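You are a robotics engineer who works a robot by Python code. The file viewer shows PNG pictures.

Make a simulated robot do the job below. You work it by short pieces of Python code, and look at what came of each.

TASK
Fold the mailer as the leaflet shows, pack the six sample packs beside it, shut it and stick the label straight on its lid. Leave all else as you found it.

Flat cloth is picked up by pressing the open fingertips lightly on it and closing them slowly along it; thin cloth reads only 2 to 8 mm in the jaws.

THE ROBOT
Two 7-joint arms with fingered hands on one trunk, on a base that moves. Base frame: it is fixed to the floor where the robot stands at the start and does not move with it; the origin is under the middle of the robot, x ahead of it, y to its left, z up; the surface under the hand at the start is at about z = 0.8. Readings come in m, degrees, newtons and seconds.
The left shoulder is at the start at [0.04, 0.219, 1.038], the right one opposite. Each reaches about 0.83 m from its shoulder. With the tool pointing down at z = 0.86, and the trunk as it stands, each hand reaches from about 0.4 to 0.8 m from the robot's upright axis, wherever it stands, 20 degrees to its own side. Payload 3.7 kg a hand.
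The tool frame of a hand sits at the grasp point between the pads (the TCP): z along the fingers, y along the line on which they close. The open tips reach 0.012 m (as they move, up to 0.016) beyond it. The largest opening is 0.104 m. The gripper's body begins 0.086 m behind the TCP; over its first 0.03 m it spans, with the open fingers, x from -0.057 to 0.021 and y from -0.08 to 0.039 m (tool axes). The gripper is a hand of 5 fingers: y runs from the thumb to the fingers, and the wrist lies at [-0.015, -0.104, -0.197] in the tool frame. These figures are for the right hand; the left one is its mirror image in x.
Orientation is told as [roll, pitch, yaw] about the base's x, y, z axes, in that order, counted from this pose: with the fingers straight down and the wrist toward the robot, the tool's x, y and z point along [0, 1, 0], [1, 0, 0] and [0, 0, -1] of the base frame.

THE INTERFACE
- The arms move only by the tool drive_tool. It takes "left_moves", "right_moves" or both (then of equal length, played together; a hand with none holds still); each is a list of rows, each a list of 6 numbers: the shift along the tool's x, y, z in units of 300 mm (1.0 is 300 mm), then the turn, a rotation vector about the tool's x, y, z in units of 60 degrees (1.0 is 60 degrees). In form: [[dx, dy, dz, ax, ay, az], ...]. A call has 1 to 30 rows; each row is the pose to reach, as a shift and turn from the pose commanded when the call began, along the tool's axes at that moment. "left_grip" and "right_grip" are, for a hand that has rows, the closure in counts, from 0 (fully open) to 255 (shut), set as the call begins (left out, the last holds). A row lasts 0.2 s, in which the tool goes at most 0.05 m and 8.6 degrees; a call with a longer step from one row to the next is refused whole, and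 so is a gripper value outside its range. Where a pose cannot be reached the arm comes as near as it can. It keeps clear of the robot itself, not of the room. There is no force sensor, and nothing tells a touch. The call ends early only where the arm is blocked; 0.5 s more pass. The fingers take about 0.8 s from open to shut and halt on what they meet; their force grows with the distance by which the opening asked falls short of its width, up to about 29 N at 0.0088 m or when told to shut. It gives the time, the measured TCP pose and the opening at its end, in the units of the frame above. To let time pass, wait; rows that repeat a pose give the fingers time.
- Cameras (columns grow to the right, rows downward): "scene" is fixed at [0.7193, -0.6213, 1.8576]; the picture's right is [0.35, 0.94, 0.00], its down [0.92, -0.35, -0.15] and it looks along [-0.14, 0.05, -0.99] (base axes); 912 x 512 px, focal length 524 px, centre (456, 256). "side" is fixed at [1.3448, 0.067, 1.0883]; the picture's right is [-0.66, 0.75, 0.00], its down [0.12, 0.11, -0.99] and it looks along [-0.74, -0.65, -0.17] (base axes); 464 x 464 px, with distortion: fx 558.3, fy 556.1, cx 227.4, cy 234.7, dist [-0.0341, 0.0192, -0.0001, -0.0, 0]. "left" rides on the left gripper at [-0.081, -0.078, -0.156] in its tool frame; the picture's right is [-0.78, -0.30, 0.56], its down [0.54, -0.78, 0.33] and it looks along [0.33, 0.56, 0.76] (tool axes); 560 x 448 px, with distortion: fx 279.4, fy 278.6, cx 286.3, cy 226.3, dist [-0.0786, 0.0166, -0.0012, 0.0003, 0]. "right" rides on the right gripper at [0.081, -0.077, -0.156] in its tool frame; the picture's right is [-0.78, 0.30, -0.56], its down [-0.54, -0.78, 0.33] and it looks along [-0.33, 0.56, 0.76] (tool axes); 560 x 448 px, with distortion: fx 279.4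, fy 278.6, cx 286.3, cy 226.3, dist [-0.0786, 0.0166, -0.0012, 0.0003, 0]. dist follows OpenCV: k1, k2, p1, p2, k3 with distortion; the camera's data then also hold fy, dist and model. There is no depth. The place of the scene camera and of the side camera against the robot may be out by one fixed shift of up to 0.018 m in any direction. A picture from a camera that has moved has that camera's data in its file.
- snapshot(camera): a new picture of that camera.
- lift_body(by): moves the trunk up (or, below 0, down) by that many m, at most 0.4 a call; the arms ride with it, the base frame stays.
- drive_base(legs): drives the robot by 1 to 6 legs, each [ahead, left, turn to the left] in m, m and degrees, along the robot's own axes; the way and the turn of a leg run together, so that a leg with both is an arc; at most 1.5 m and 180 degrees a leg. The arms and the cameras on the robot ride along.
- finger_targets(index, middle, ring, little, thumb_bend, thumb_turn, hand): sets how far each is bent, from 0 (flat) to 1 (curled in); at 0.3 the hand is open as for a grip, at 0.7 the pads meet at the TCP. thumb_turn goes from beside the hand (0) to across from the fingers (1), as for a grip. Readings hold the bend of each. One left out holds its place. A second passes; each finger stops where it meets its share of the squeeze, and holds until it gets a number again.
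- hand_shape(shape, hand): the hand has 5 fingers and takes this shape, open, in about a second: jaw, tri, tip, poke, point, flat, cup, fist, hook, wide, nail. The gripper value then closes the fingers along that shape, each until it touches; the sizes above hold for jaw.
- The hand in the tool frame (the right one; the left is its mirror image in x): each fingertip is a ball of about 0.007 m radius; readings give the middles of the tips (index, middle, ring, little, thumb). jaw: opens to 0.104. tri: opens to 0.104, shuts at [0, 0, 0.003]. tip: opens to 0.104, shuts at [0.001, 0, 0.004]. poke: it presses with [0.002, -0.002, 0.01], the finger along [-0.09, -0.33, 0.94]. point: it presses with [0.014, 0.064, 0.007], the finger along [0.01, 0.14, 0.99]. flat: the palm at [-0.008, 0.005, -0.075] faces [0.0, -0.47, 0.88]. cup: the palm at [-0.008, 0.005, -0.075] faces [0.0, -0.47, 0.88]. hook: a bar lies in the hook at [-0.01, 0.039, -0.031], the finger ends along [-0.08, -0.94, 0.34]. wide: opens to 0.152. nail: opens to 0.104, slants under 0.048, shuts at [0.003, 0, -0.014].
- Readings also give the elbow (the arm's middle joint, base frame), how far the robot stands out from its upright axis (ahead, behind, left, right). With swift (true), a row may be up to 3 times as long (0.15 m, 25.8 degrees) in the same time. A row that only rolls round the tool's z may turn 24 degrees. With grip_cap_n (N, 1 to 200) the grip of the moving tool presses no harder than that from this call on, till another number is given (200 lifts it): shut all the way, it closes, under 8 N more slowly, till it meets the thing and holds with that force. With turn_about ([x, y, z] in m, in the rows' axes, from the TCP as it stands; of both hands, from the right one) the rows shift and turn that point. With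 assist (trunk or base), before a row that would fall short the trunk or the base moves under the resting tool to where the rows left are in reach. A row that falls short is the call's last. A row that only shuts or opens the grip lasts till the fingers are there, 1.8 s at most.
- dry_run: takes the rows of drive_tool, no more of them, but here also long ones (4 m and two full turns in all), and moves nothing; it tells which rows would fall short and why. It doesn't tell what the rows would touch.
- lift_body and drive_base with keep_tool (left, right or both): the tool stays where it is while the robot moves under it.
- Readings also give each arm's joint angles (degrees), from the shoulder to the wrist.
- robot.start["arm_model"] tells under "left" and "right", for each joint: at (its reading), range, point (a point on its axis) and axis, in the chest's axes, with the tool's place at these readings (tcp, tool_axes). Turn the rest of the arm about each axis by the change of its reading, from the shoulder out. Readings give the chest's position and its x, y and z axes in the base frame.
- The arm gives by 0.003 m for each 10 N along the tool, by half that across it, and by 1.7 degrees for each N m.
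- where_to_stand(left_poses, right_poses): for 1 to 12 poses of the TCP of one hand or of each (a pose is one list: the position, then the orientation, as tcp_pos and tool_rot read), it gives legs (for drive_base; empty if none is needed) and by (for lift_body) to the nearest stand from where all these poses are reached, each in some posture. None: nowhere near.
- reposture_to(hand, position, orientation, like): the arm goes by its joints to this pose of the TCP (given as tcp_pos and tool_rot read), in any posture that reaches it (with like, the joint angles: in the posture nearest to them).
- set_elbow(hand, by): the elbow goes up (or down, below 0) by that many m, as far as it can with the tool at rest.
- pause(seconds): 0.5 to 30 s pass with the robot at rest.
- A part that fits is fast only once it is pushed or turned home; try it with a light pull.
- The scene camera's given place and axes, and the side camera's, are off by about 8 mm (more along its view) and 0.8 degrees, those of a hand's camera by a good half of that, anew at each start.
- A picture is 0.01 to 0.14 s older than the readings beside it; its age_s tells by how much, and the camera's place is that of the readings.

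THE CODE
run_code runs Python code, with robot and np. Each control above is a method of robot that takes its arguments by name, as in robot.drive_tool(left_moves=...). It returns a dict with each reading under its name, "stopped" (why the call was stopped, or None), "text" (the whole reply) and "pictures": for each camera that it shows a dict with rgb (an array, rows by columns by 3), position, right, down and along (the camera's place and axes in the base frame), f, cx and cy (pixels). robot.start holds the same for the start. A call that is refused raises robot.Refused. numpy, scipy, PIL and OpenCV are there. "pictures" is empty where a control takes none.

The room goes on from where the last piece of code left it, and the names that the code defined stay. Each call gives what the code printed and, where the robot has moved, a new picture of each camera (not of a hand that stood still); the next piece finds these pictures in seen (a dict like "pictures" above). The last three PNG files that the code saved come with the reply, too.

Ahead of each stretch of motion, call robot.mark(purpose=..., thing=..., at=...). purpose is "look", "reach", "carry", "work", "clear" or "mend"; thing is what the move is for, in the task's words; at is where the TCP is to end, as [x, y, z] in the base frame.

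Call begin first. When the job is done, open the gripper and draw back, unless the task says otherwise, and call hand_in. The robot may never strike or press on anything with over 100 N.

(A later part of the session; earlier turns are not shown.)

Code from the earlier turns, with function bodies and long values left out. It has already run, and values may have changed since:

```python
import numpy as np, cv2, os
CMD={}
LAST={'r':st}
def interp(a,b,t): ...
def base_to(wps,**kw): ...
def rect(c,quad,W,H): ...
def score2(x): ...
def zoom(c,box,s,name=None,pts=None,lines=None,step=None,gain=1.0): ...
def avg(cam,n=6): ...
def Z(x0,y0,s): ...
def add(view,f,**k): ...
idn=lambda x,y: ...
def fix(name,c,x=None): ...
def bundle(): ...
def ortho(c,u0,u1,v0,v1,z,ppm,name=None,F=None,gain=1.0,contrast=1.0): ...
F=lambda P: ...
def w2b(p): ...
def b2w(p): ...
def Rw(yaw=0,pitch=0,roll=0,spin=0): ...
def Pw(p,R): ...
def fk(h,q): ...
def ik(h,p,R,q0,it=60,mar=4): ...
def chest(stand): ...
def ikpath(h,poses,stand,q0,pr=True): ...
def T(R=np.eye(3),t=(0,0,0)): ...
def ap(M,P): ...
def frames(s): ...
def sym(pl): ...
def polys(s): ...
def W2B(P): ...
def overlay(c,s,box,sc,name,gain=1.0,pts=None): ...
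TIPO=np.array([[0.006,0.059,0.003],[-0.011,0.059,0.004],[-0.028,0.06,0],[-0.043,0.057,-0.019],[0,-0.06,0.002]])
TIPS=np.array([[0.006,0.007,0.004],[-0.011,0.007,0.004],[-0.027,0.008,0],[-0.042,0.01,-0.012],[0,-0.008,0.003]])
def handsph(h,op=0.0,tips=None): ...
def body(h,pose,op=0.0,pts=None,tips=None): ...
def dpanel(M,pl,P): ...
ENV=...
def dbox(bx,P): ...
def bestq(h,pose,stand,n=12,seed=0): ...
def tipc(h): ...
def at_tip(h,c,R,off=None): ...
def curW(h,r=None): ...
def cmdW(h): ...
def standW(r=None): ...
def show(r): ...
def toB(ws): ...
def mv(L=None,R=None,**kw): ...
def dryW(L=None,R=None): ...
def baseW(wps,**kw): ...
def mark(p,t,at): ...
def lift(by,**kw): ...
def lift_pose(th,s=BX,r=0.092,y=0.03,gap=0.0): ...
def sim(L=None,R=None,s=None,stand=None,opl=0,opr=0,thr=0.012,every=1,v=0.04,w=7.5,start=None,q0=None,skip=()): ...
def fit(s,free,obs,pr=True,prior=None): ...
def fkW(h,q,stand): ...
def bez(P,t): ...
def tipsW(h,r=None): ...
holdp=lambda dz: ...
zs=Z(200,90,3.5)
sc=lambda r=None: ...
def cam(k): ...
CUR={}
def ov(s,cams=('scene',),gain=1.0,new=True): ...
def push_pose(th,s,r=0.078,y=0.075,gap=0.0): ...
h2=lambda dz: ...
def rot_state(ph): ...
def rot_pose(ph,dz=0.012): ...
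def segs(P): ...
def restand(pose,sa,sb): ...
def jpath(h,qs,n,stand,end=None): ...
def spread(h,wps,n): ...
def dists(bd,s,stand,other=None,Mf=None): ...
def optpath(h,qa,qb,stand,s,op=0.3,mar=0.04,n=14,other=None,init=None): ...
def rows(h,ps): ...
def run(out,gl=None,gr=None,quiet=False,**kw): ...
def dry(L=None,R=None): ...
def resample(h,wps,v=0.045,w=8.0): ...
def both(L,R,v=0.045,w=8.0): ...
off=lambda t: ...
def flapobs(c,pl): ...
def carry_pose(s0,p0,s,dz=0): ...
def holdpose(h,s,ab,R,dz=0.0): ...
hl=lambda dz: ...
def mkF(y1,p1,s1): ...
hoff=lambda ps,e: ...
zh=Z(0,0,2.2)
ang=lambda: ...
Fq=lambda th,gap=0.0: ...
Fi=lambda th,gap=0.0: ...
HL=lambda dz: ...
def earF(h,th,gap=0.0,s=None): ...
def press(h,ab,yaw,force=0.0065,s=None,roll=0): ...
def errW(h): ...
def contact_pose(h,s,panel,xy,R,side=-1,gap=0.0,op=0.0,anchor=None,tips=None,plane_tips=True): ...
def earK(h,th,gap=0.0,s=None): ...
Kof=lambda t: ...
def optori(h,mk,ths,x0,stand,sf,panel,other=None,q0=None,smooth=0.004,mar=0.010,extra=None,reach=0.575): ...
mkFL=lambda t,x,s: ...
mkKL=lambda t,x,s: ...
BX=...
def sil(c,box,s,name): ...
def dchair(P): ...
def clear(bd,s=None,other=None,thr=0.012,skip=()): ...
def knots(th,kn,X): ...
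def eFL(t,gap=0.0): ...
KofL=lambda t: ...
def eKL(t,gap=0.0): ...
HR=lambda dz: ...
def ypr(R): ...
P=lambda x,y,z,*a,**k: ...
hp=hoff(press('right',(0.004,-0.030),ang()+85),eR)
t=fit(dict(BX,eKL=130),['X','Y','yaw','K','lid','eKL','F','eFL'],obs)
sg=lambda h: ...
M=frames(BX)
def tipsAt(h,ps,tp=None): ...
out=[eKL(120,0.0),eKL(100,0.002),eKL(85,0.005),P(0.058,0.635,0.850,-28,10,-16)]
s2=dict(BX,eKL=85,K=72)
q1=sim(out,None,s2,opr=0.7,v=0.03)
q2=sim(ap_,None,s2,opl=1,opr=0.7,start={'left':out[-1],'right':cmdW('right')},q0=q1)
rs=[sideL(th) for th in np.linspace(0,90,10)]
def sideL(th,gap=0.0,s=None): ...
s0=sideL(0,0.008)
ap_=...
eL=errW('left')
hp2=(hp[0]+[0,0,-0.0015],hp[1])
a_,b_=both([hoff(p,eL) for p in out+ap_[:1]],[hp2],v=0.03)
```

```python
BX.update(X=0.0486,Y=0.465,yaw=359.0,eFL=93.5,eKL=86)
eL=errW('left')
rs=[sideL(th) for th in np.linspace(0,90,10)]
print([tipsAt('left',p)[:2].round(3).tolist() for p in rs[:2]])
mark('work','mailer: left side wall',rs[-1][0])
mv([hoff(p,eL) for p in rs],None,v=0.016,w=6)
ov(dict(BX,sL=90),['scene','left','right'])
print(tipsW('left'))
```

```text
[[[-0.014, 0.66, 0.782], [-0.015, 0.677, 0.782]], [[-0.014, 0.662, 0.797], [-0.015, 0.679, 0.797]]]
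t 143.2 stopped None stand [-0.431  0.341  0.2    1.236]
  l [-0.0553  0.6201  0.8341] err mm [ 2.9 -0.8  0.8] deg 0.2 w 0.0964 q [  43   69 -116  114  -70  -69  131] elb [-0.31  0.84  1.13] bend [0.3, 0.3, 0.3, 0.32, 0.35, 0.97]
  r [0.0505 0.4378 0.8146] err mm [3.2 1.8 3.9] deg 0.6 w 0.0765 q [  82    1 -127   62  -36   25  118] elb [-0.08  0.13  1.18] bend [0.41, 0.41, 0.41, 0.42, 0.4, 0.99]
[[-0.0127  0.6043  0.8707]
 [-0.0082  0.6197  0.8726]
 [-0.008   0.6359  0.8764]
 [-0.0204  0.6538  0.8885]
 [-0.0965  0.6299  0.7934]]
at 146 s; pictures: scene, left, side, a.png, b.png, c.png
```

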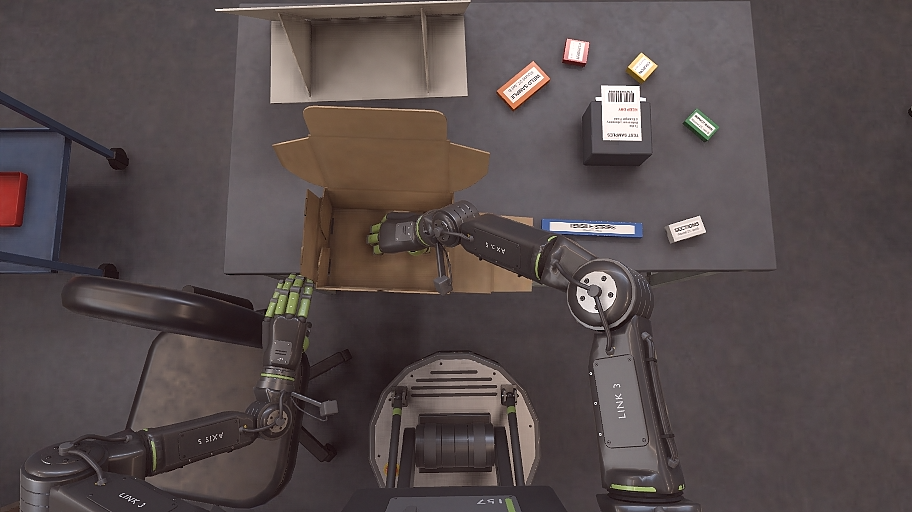

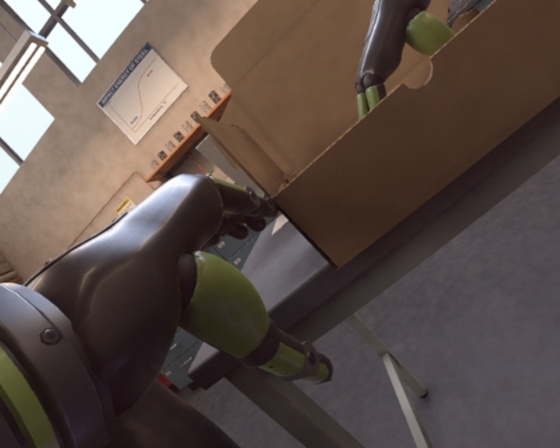

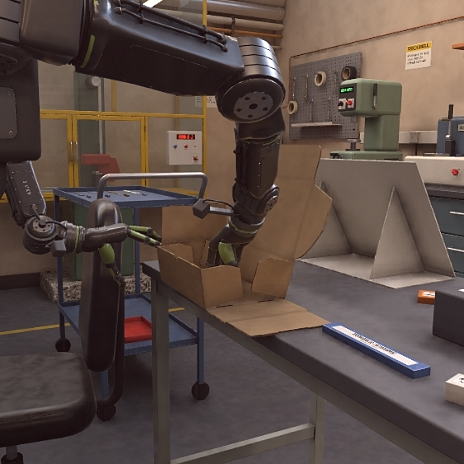

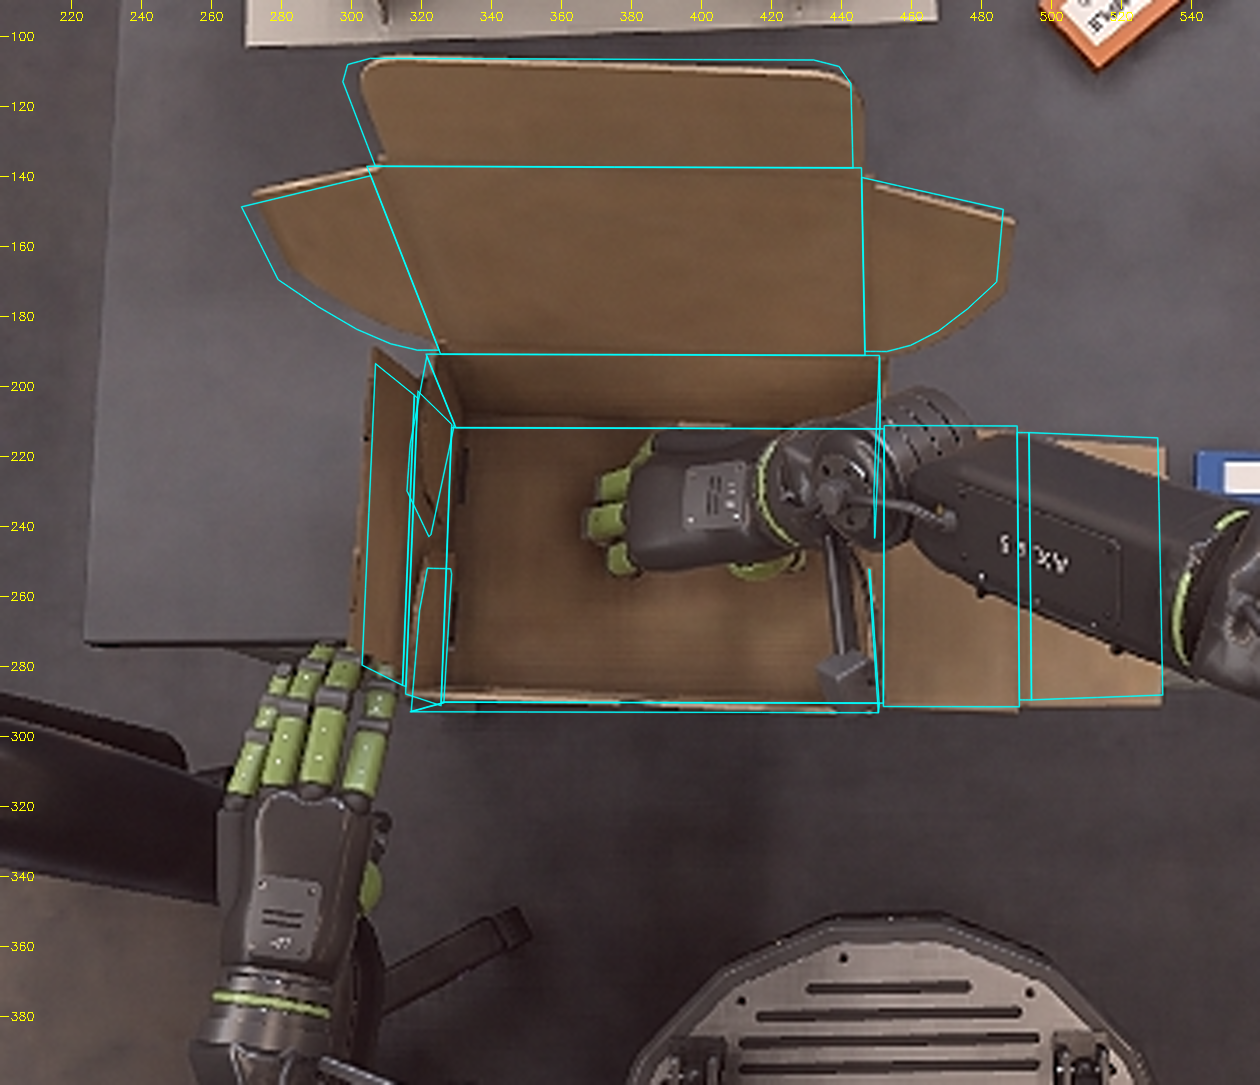

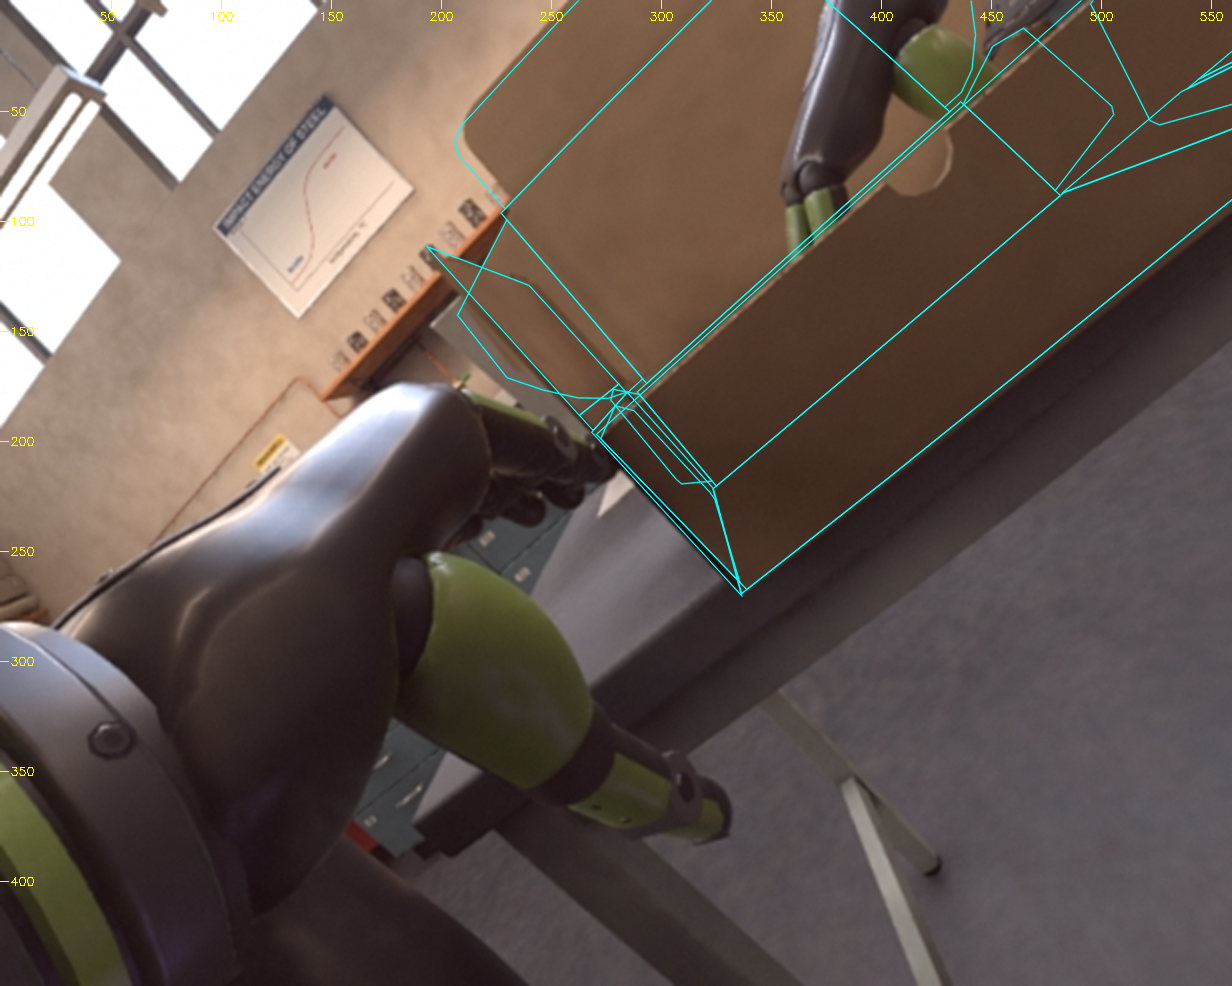

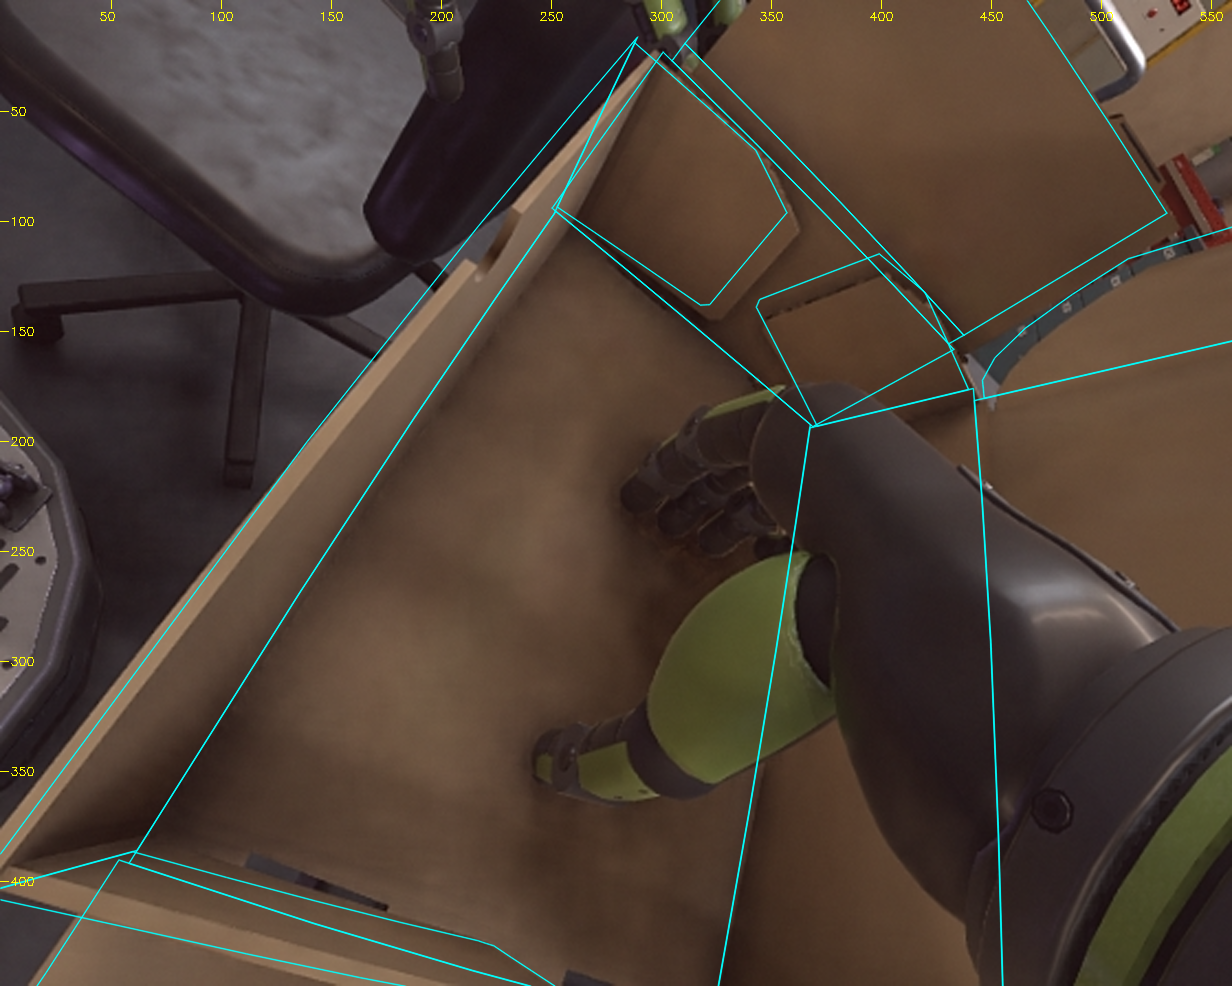

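```python
c=CUR['scene'];cl=CUR['left'];cr=CUR['right']
obs=[(c,'iR',(0.076,0.076),zs(1165,447)),(c,'iR',(0.076,-0.076),zs(1162,705)),(c,'sR',(0.0785,-0.083),zs(1018,713)),(c,'dL',(0.069,-0.129),zs(252,193)),(c,'dR',(0.069,0.129),zs(1015,221)),
 (c,'F',(0.078,0.125),zs(878,714)),(c,'F',((0.078,0.125),(0.078,-0.125)),zs(470,694)),(cr,'F',((0.078,0.125),(0.078,-0.125)),zh(600,115)),(cr,'F',((0.078,0.125),(0.078,-0.125)),zh(200,620)),
 (cl,'base',(-0.081,0.1275),zh(742,590)),(cl,'F',((0.078,0.125),(0.078,-0.125)),zh(760,291)),(cl,'F',((0.078,0.125),(0.078,-0.125)),zh(1050,45)),
 (c,'iL',(0.076,-0.076),zs(375,347)),(cl,'iL',(0.076,0.076),zh(430,250)),(cr,'iL',(0.076,-0.076),zh(1176,220))]
t=fit(dict(BX,sL=88),['X','Y','yaw','K','F','sL'],obs)
ov(t,['scene','right'],new=False)
print(sorted(LAST['r']['left_bend']), LAST['r']['right_fingertips'])
```

```text
{'X': 0.0498, 'Y': 0.4628, 'yaw': 357.6, 'K': 72.4, 'F': 84.1, 'sL': 89.4} res [0.3 0.4 0.4 1.3 1.1 1.5 1.2 0.6 0.4 1.2 2.6 6.8 2.6 0.8 2.5]
[0.3, 0.3, 0.3, 0.32, 0.35, 0.97] [[0.006, 0.0431, 0.0041], [-0.0112, 0.0451, 0.0048], [-0.0265, 0.0446, 0.0002], [-0.0424, 0.0454, -0.0134], [-0.0002, -0.0457, 0.0024]]
at 146 s; pictures: a.png, b.png
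```

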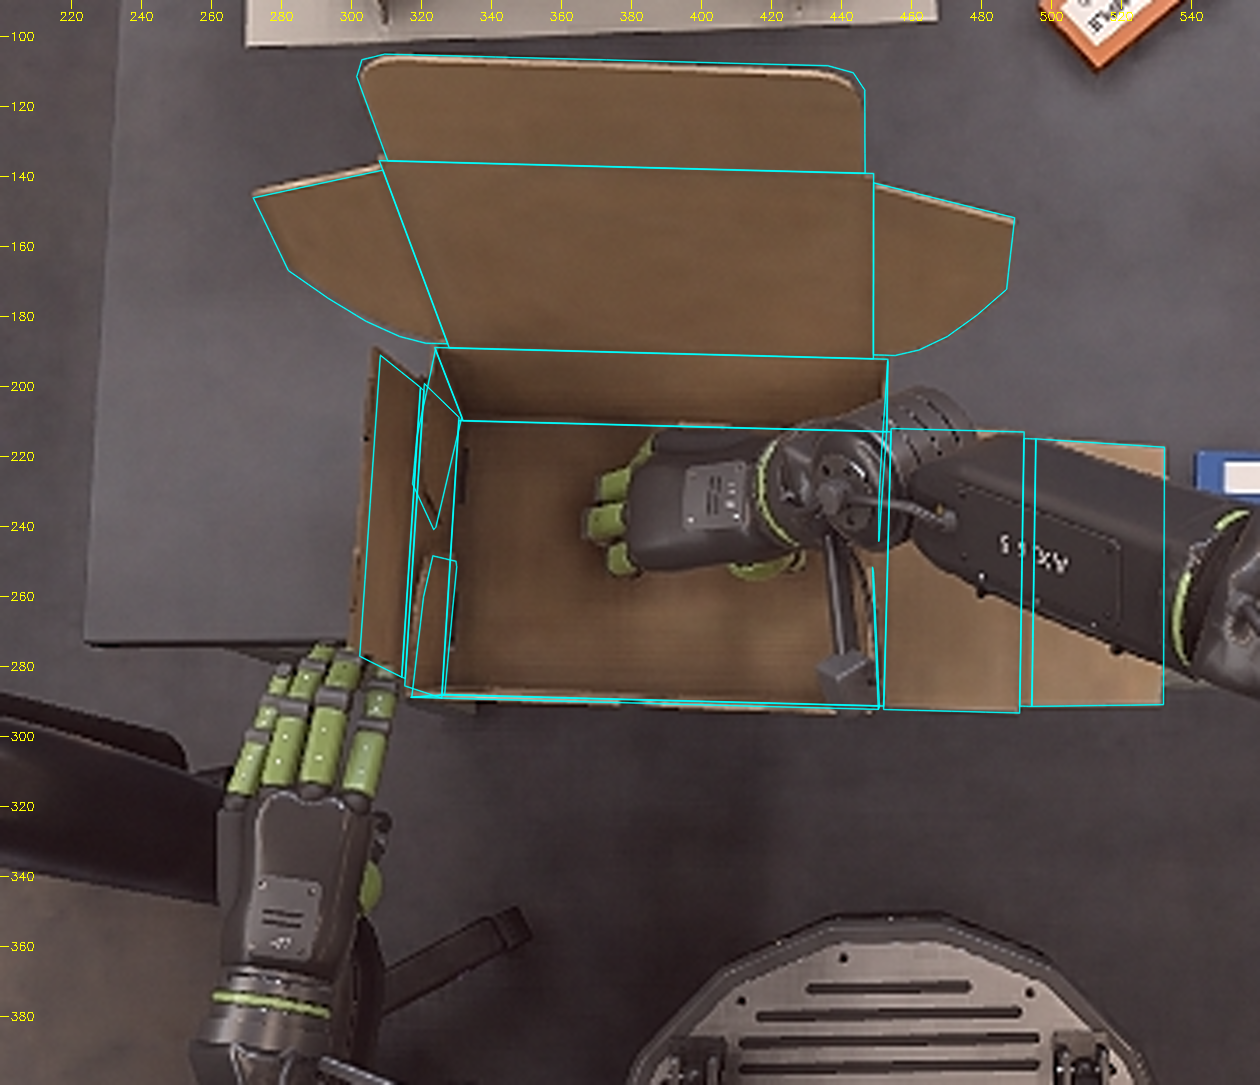

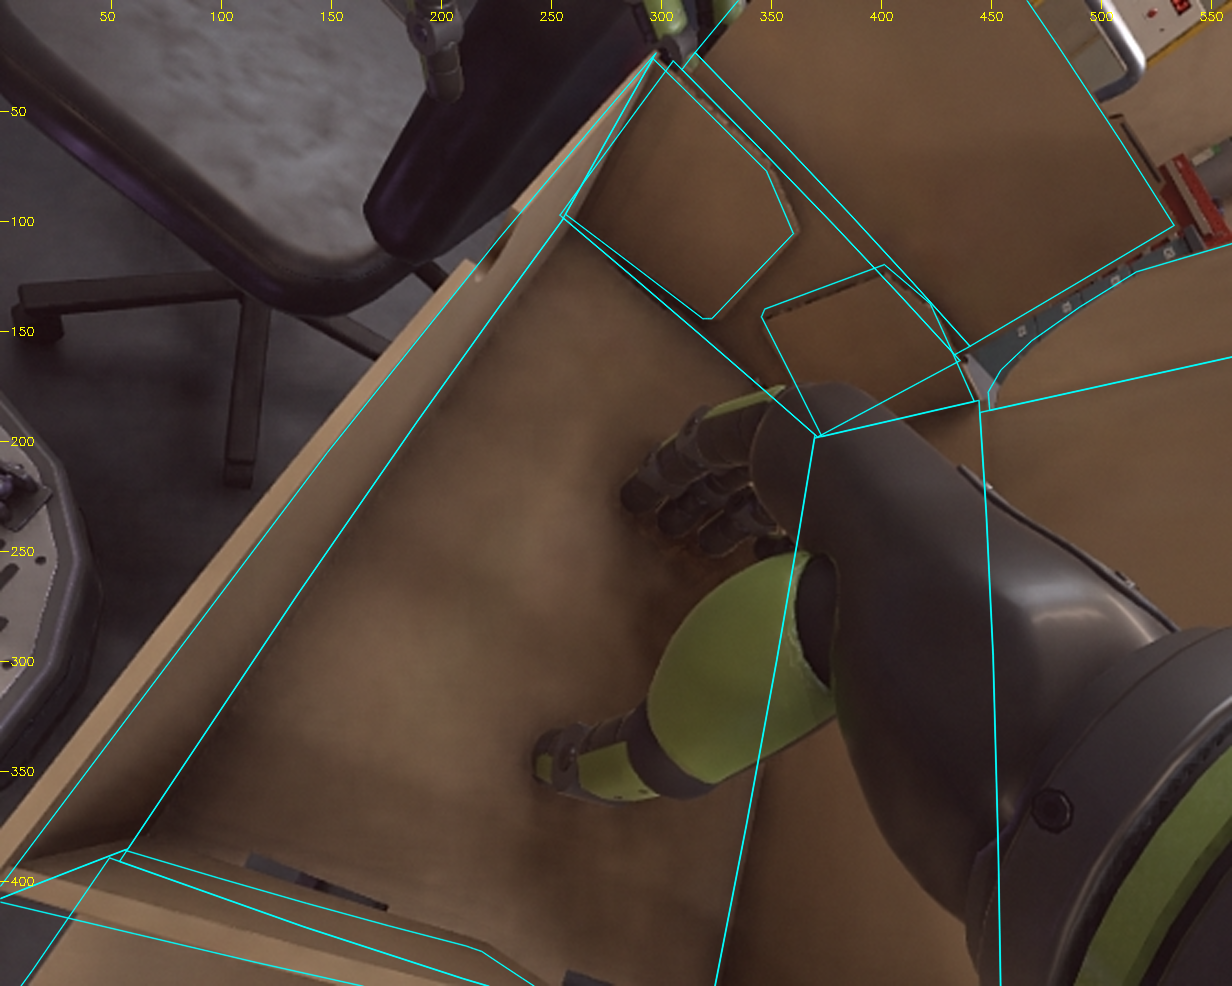

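```python
BX.update(t);BX.update(sL=44,eFL=92,eKL=88)
rel=[sideL(th,g) for th,g in((80,0.001),(68,0.001),(56,0.001),(45,0.003),(38,0.006))]
HL=lambda dz,ab=(0.004,0.04):holdpose('left',BX,ab,Rw(yaw=ang()-84,pitch=3),dz+0.003)
Lw=[(rel[-1][0]+[-0.04,-0.004,0.004],rel[-1][1]),P(-0.115,0.625,0.86,-12,40,0),P(-0.075,0.57,0.925,-38,22,0),P(0.0,0.525,0.935,-66,9,0),(HL(0.10)[0],HL(0)[1]),HL(0.05),HL(0.012)]
def nud(K,gap=0.0): return contact_pose('right',dict(BX,K=K),'dR',(0.054,0.078),Rw(yaw=ang()+30,pitch=12,roll=32),anchor=TIPS[4],gap=gap)
n0=nud(72.4,0.010);print(n0[0],nud(88)[0])
Rww=[(cmdW('right')[0]+[0,0,0.06],cmdW('right')[1]),P(0.046,0.42,0.925,82,4,2),P(0.06,0.31,0.94,62,8,10),P(0.12,0.235,0.945,42,10,22),(n0[0]+[0.0,-0.05,0],n0[1]),(n0[0]+[0.002,-0.025,0],n0[1]),n0]
q1=sim(rel,None,BX,opl=1,opr=0.7,every=2)
st={'left':rel[-1],'right':cmdW('right')}
def both2(L,R,st,v=0.045,w=8.0):
    sv=dict(CMD)
    try:
        for h in st: CMD[h]=toB([st[h]])[0]
        return both(L,R,v,w)
    finally: CMD.update(sv)
a_,b_=both2(Lw,Rww,st);print(len(a_))
q2=sim(a_,b_,BX,opl=0.8,opr=0.1,v=0.05,w=8.5,start=st,q0=q1)
q3=sim(None,[nud(k) for k in(76,82,88)],lambda u:dict(BX,K=76+12*u),opl=0.7,start={'left':HL(0),'right':n0},q0=q2,v=0.02,thr=0.025,skip=('table','base'))
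```

```text
[0.2096 0.2874 0.9478] [0.1509 0.2898 0.9646]
0 l [-0.053  0.632  0.829] [  39   67 -112  112  -70  -72  132] sL/tip:6 rL/tip:1 iL/tip:-1 iL/fing:8
2 l [-0.05   0.654  0.807] [  31   63 -106  103  -71  -79  136] sL/tip:-8 sL/fing:-3 rL/tip:-2 rL/fing:-1 iL/tip:3 iL/fing:-1 CHAIR/fing:42
4 l [-0.047  0.666  0.781] [ 24  58 -99  94 -72 -82 140] sL/fing:12 CHAIR/fing:32
16
0 l [-0.088  0.661  0.788] [ 18  60 -98  99 -76 -85 138]  CHAIR/fing:37 | r [0.047 0.436 0.842] [  81    6 -117   67  -54   29  130] 
1 l [-0.099  0.646  0.817] [ 20  68 -99 110 -77 -77 135]  CHAIR/fing:51 | r [0.047 0.435 0.873] [  85    8 -117   71  -55   29  134] 
2 l [-0.11   0.632  0.847] [ 22  76 -99 120 -78 -68 134]  | r [0.047 0.427 0.903] [  90   11 -118   77  -53   28  138] 
3 l [-0.11   0.617  0.869] [ 26  82 -98 126 -76 -56 132]  | r [0.047 0.413 0.926] [  94   14 -120   82  -51   26  141] 
4 l [-0.099  0.604  0.885] [ 31  86 -95 130 -71 -43 128]  | r [0.051 0.384 0.93 ] [  95   19 -121   85  -49   23  143] 
5 l [-0.089  0.59   0.901] [ 36  88 -92 132 -60 -29 120]  | r [0.054 0.355 0.934] [  97   23 -125   89  -43   20  140] 
6 l [-0.079  0.576  0.918] [ 43  88 -88 133 -36 -17 100]  | r [0.058 0.326 0.938] [  99   28 -126   91  -40   18  140] 
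7 l [-0.064  0.564  0.926] [ 59  85 -96 130  15 -11  51]  | r [0.067 0.302 0.941] [  98   32 -126   91  -38   18  140] 
8 l [-0.045  0.552  0.929] [  77   80 -109  125   62  -13    6]  | r [0.082 0.283 0.942] [  96   35 -123   88  -36   20  139] 
9 l [-0.026  0.54   0.932] [  83   74 -110  119   90  -18  -21]  | r [0.097 0.264 0.943] [  94   38 -121   86  -33   22  138] 
10 l [-0.007  0.529  0.934] [  83   67 -107  113  105  -27  -35]  | r [0.112 0.245 0.944] [  92   40 -120   82  -29   23  138] 
11 l [0.014 0.52  0.931] [  82   61 -103  105  113  -35  -46]  | r [0.136 0.235 0.945] [  90   39 -117   77  -25   25  137] 
12 l [0.034 0.511 0.925] [ 80  54 -99  96 117 -43 -56]  | r [0.167 0.236 0.946] [  87   36 -115   68  -20   27  136] 
13 l [0.055 0.503 0.92 ] [ 78  47 -95  86 119 -52 -64]  | r [0.198 0.237 0.947] [  84   32 -112   59  -16   30  136] 
14 l [0.055 0.503 0.876] [ 72  45 -94  82 118 -50 -68]  | r [0.211 0.256 0.948] [  84   28 -112   55  -14   29  137] 
15 l [0.055 0.503 0.831] [ 66  42 -92  76 118 -48 -73] base/tip:11 | r [0.21  0.287 0.948] [  85   25 -114   56  -13   26  138] dR/thumb:9
0 r [0.198 0.288 0.952] [  86   28 -116   62  -12   23  138] dR/tip:17 dR/thumb:9
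1 r [0.186 0.288 0.956] [  88   29 -118   67  -11   20  138] dR/tip:16 dR/thumb:9
2 r [0.169 0.289 0.961] [  91   32 -120   73  -10   17  138] dR/tip:10 dR/thumb:5
3 r [0.151 0.29  0.965] [  93   34 -122   79   -9   13  138] dR/tip:3 dR/thumb:0
at 146 s; pictures: none, as the robot has not moved
```

```python
eL=errW('left');cR=cmdW('right')
L1=[hoff(p,eL) for p in rel]+a_[:2];R1=[cR]*5+b_[:2]
print(dryW(L1+a_[2:],R1+b_[2:]))
mark('clear','mailer: left side wall',a_[1][0])
mv(L1,R1,v=0.05,w=8.5,quiet=True)
mark('reach','mailer base (hold it) and back wall',HL(0)[0])
mv(a_[2:],b_[2:],v=0.05,w=8.5,gl=70,gr=250)
ov(BX,['scene','left','right'])
```

```text
DRY: every row is in reach
True
t 157.6 stopped None stand [-0.429  0.339  0.2    1.237]
  l [0.0566 0.5027 0.8307] err mm [ 1.1 -0.2 -0.7] deg 0.4 w 0.074 q [  36   31  -36   76 -100   77  112] elb [-0.22  0.71  1.02] bend [0.41, 0.41, 0.41, 0.41, 0.42, 0.99]
  r [0.2105 0.2884 0.9454] err mm [ 0.8  1.1 -2.4] deg 0.2 w 0.0018 q [  86   24 -117   57   -9   25  137] elb [-0.1   0.01  1.21] bend [0.69, 0.69, 0.69, 0.7, 0.69, 1.0]
at 158 s; pictures: scene, right, left, side, a.png, b.png, c.png
```

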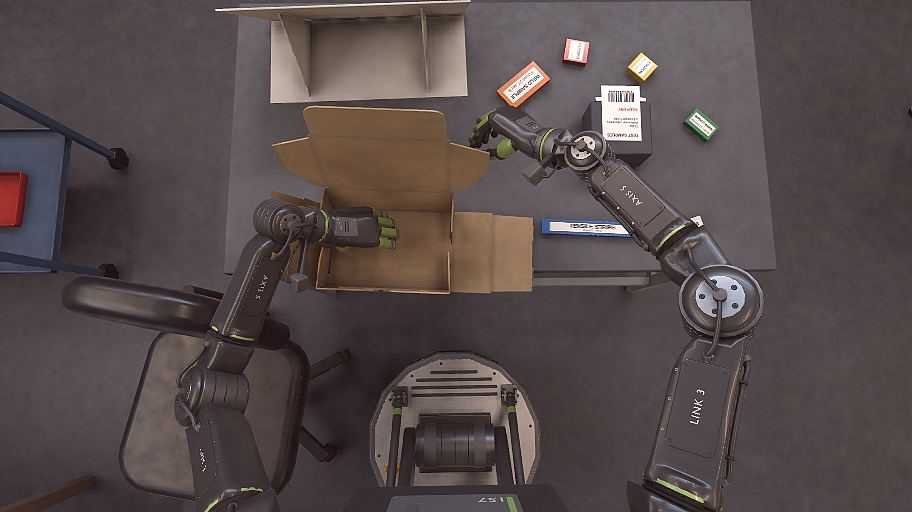

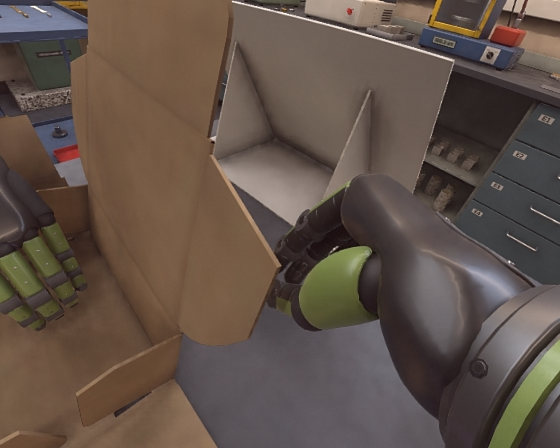

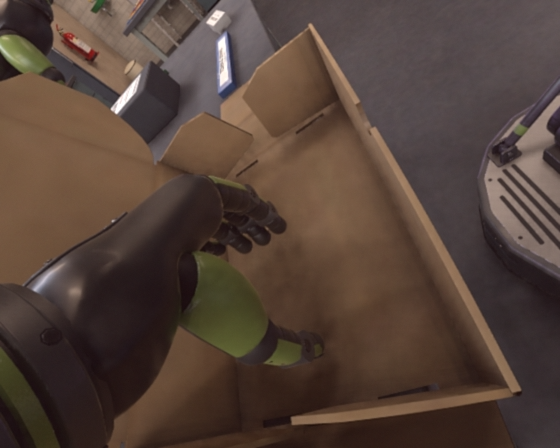

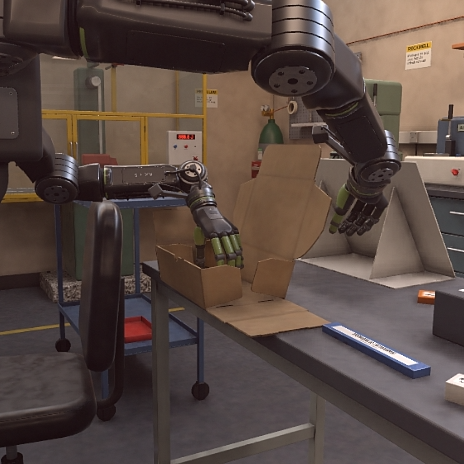

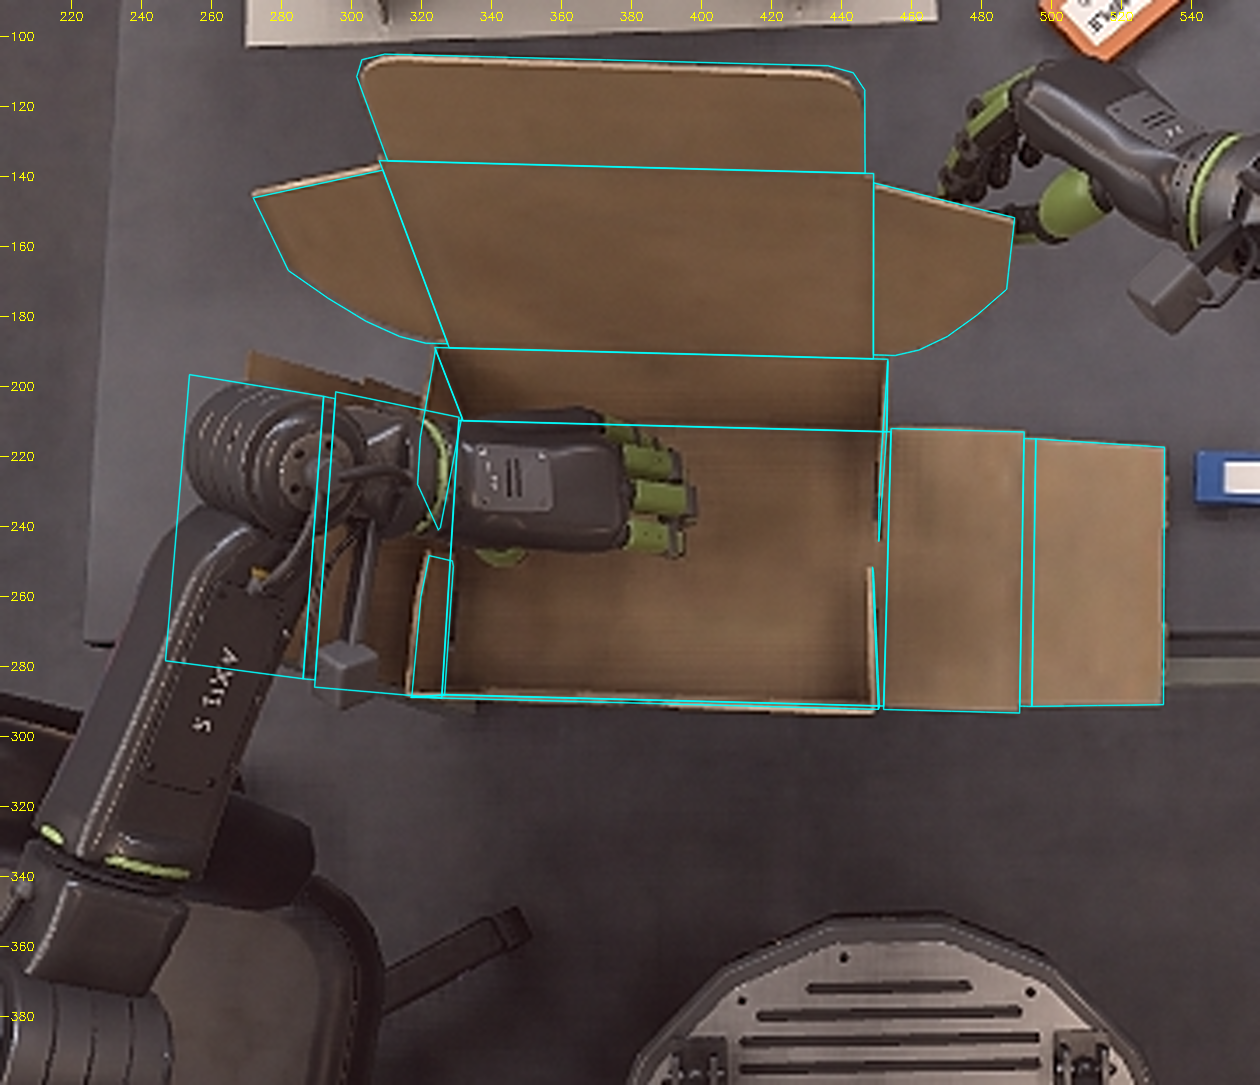

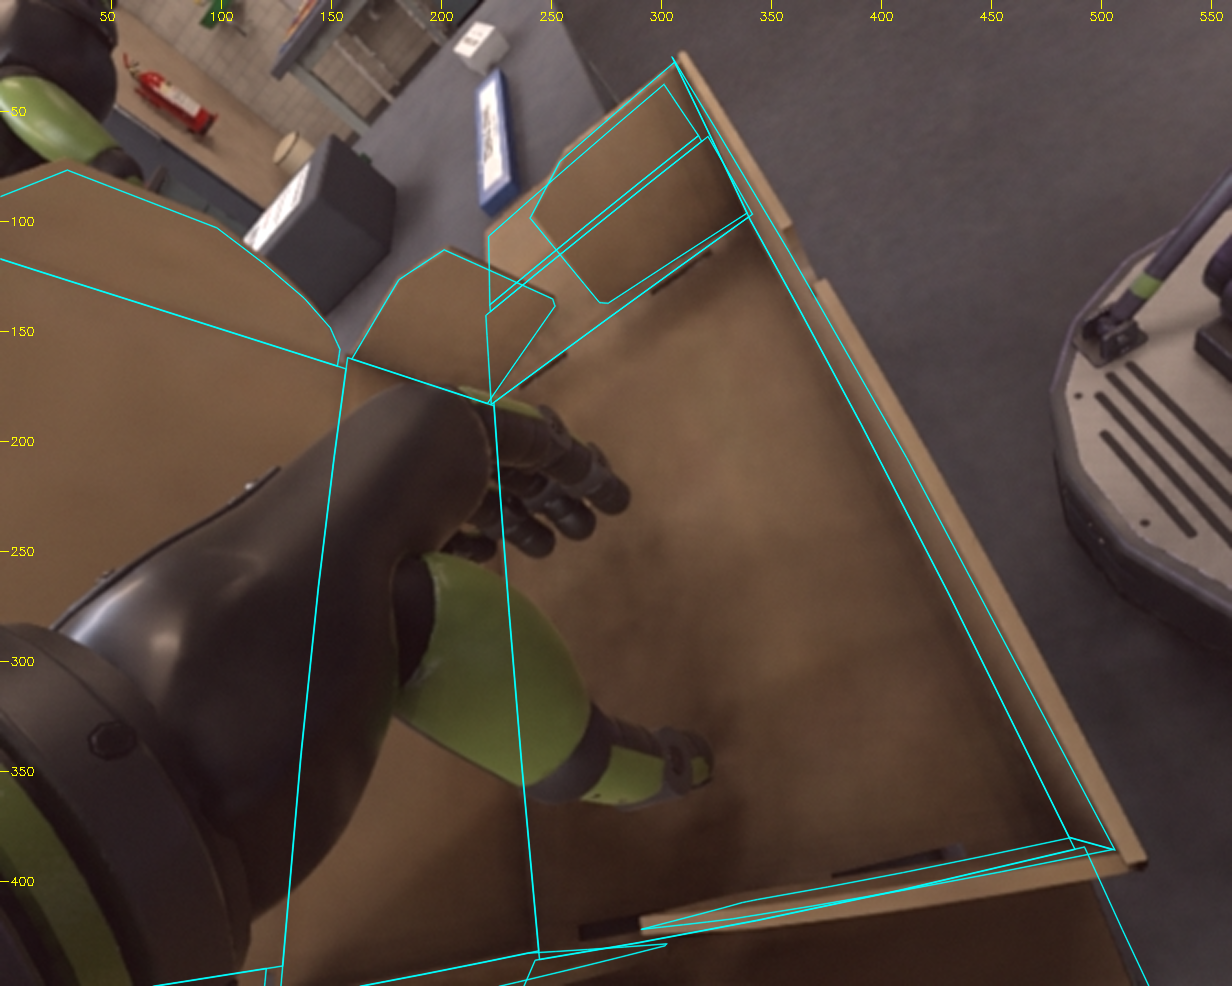

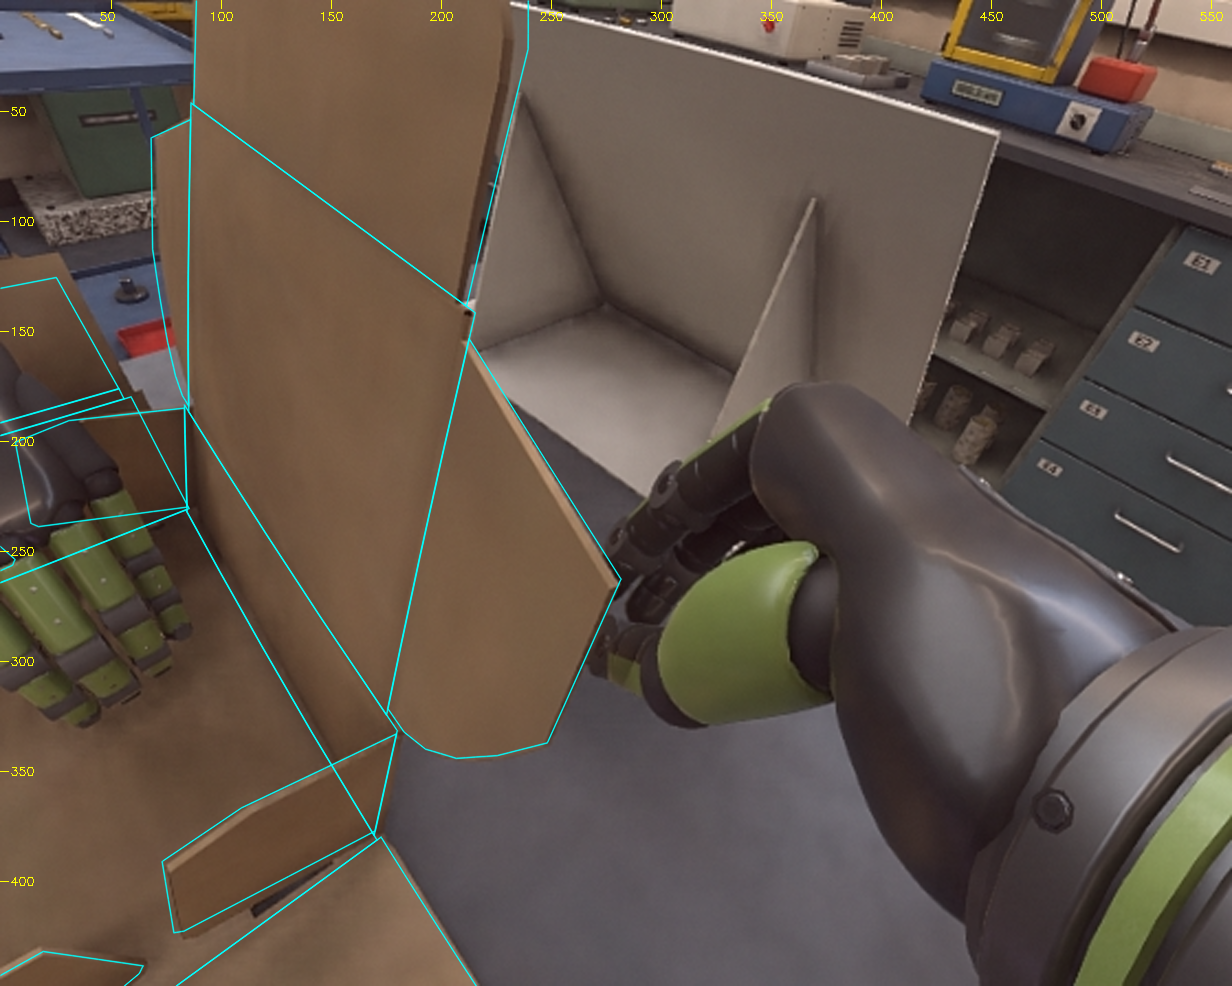

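```python
c=CUR['scene'];cl=CUR['left'];cr=CUR['right']
obs=[(c,'iL',(0.076,-0.076),zs(251,351)),(c,'sL',(0.0785,-0.083),zs(365,378)),(cr,'iL',(0.076,-0.076),zh(60,254)),(cl,'F',(0.078,0.125),zh(683,54)),(cl,'F',(0.078,-0.125),zh(1138,864)),(c,'F',(0.078,0.125),zs(874,712)),(c,'F',(0.078,-0.125),zs(409,694))]
t=fit(BX,['F','sL','rL'],obs)
BX.update(F=t['F'],sL=t['sL'],rL=t['rL'])
eL=errW('left');eR=errW('right')
hp=hoff(press('left',(0.004,0.04),ang()-84,force=0.0075),eL);print(hp[0])
sim([hp],None,BX,opl=0.7,thr=0.04)
sim([hp],[nud(91)],dict(BX,K=91),opl=0.7,thr=0.03,every=9)
```

```text
{'F': 82.2, 'sL': 63.3, 'rL': -0.3} res [2.7 2.1 8.1 2.4 9.2 1.2 2.2]
[0.0544 0.5028 0.8098]
0 l [0.054 0.503 0.81 ] [  36   30  -39   74 -102   75  111] table/tip:-7 table/fing:14 apron/tip:26 base/tip:-7 base/fing:12 K/tip:27 K/fing:31 eKL/tip:40 eKL/wrist:24 eFL/tip:30 eFL/thumb:27 sL/tip:35 sL/thumb:40 iL/fore:15
0 l [0.055 0.503 0.821] [  36   31  -38   75 -101   75  112] table/tip:3 table/fing:26 base/tip:1 base/fing:24 K/tip:21 K/fing:18 lid/fing:17 dL/wrist:18 eFL/tip:29 eFL/thumb:27 iL/fore:20 | r [0.176 0.289 0.957] [  89   31 -119   71   -9   17  137] 
1 l [0.054 0.503 0.81 ] [  36   31  -39   74 -102   74  111] table/tip:-7 table/fing:14 apron/tip:26 base/tip:-7 base/fing:12 K/tip:22 K/fing:18 lid/fing:17 dL/wrist:18 eFL/thumb:27 iL/fore:15 | r [0.142 0.29  0.965] [  93   35 -123   83   -8   11  138] dR/tip:3 dR/thumb:0
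at 158 s; pictures: none, as the robot has not moved
```

```python
mark('reach','mailer base (hold it)',hp[0])
mv([hp],None,v=0.025,quiet=True)
mark('work','mailer: back wall upright',nud(91)[0])
mv(None,[hoff(nud(k),eR) for k in(76,82,87,91)],v=0.02)
ov(dict(BX,K=89),['scene','right','side'])
```

```text
t 160.5 stopped None stand [-0.43   0.337  0.2    1.237]
  l [0.0581 0.501  0.8147] err mm [ 3.7 -1.8  4.9] deg 0.2 w 0.0738 q [  36   30  -38   74 -102   75  112] elb [-0.21  0.71  1.02] bend [0.41, 0.41, 0.41, 0.41, 0.42, 0.99]
  r [0.1415 0.2903 0.9659] err mm [ 0.6  1.2 -1.9] deg 0.2 w 0.0017 q [  94   34 -123   82  -10   11  140] elb [-0.12 -0.04  1.24] bend [0.69, 0.69, 0.69, 0.7, 0.69, 1.0]
at 160 s; pictures: scene, right, left, side, a.png, b.png, c.png
```

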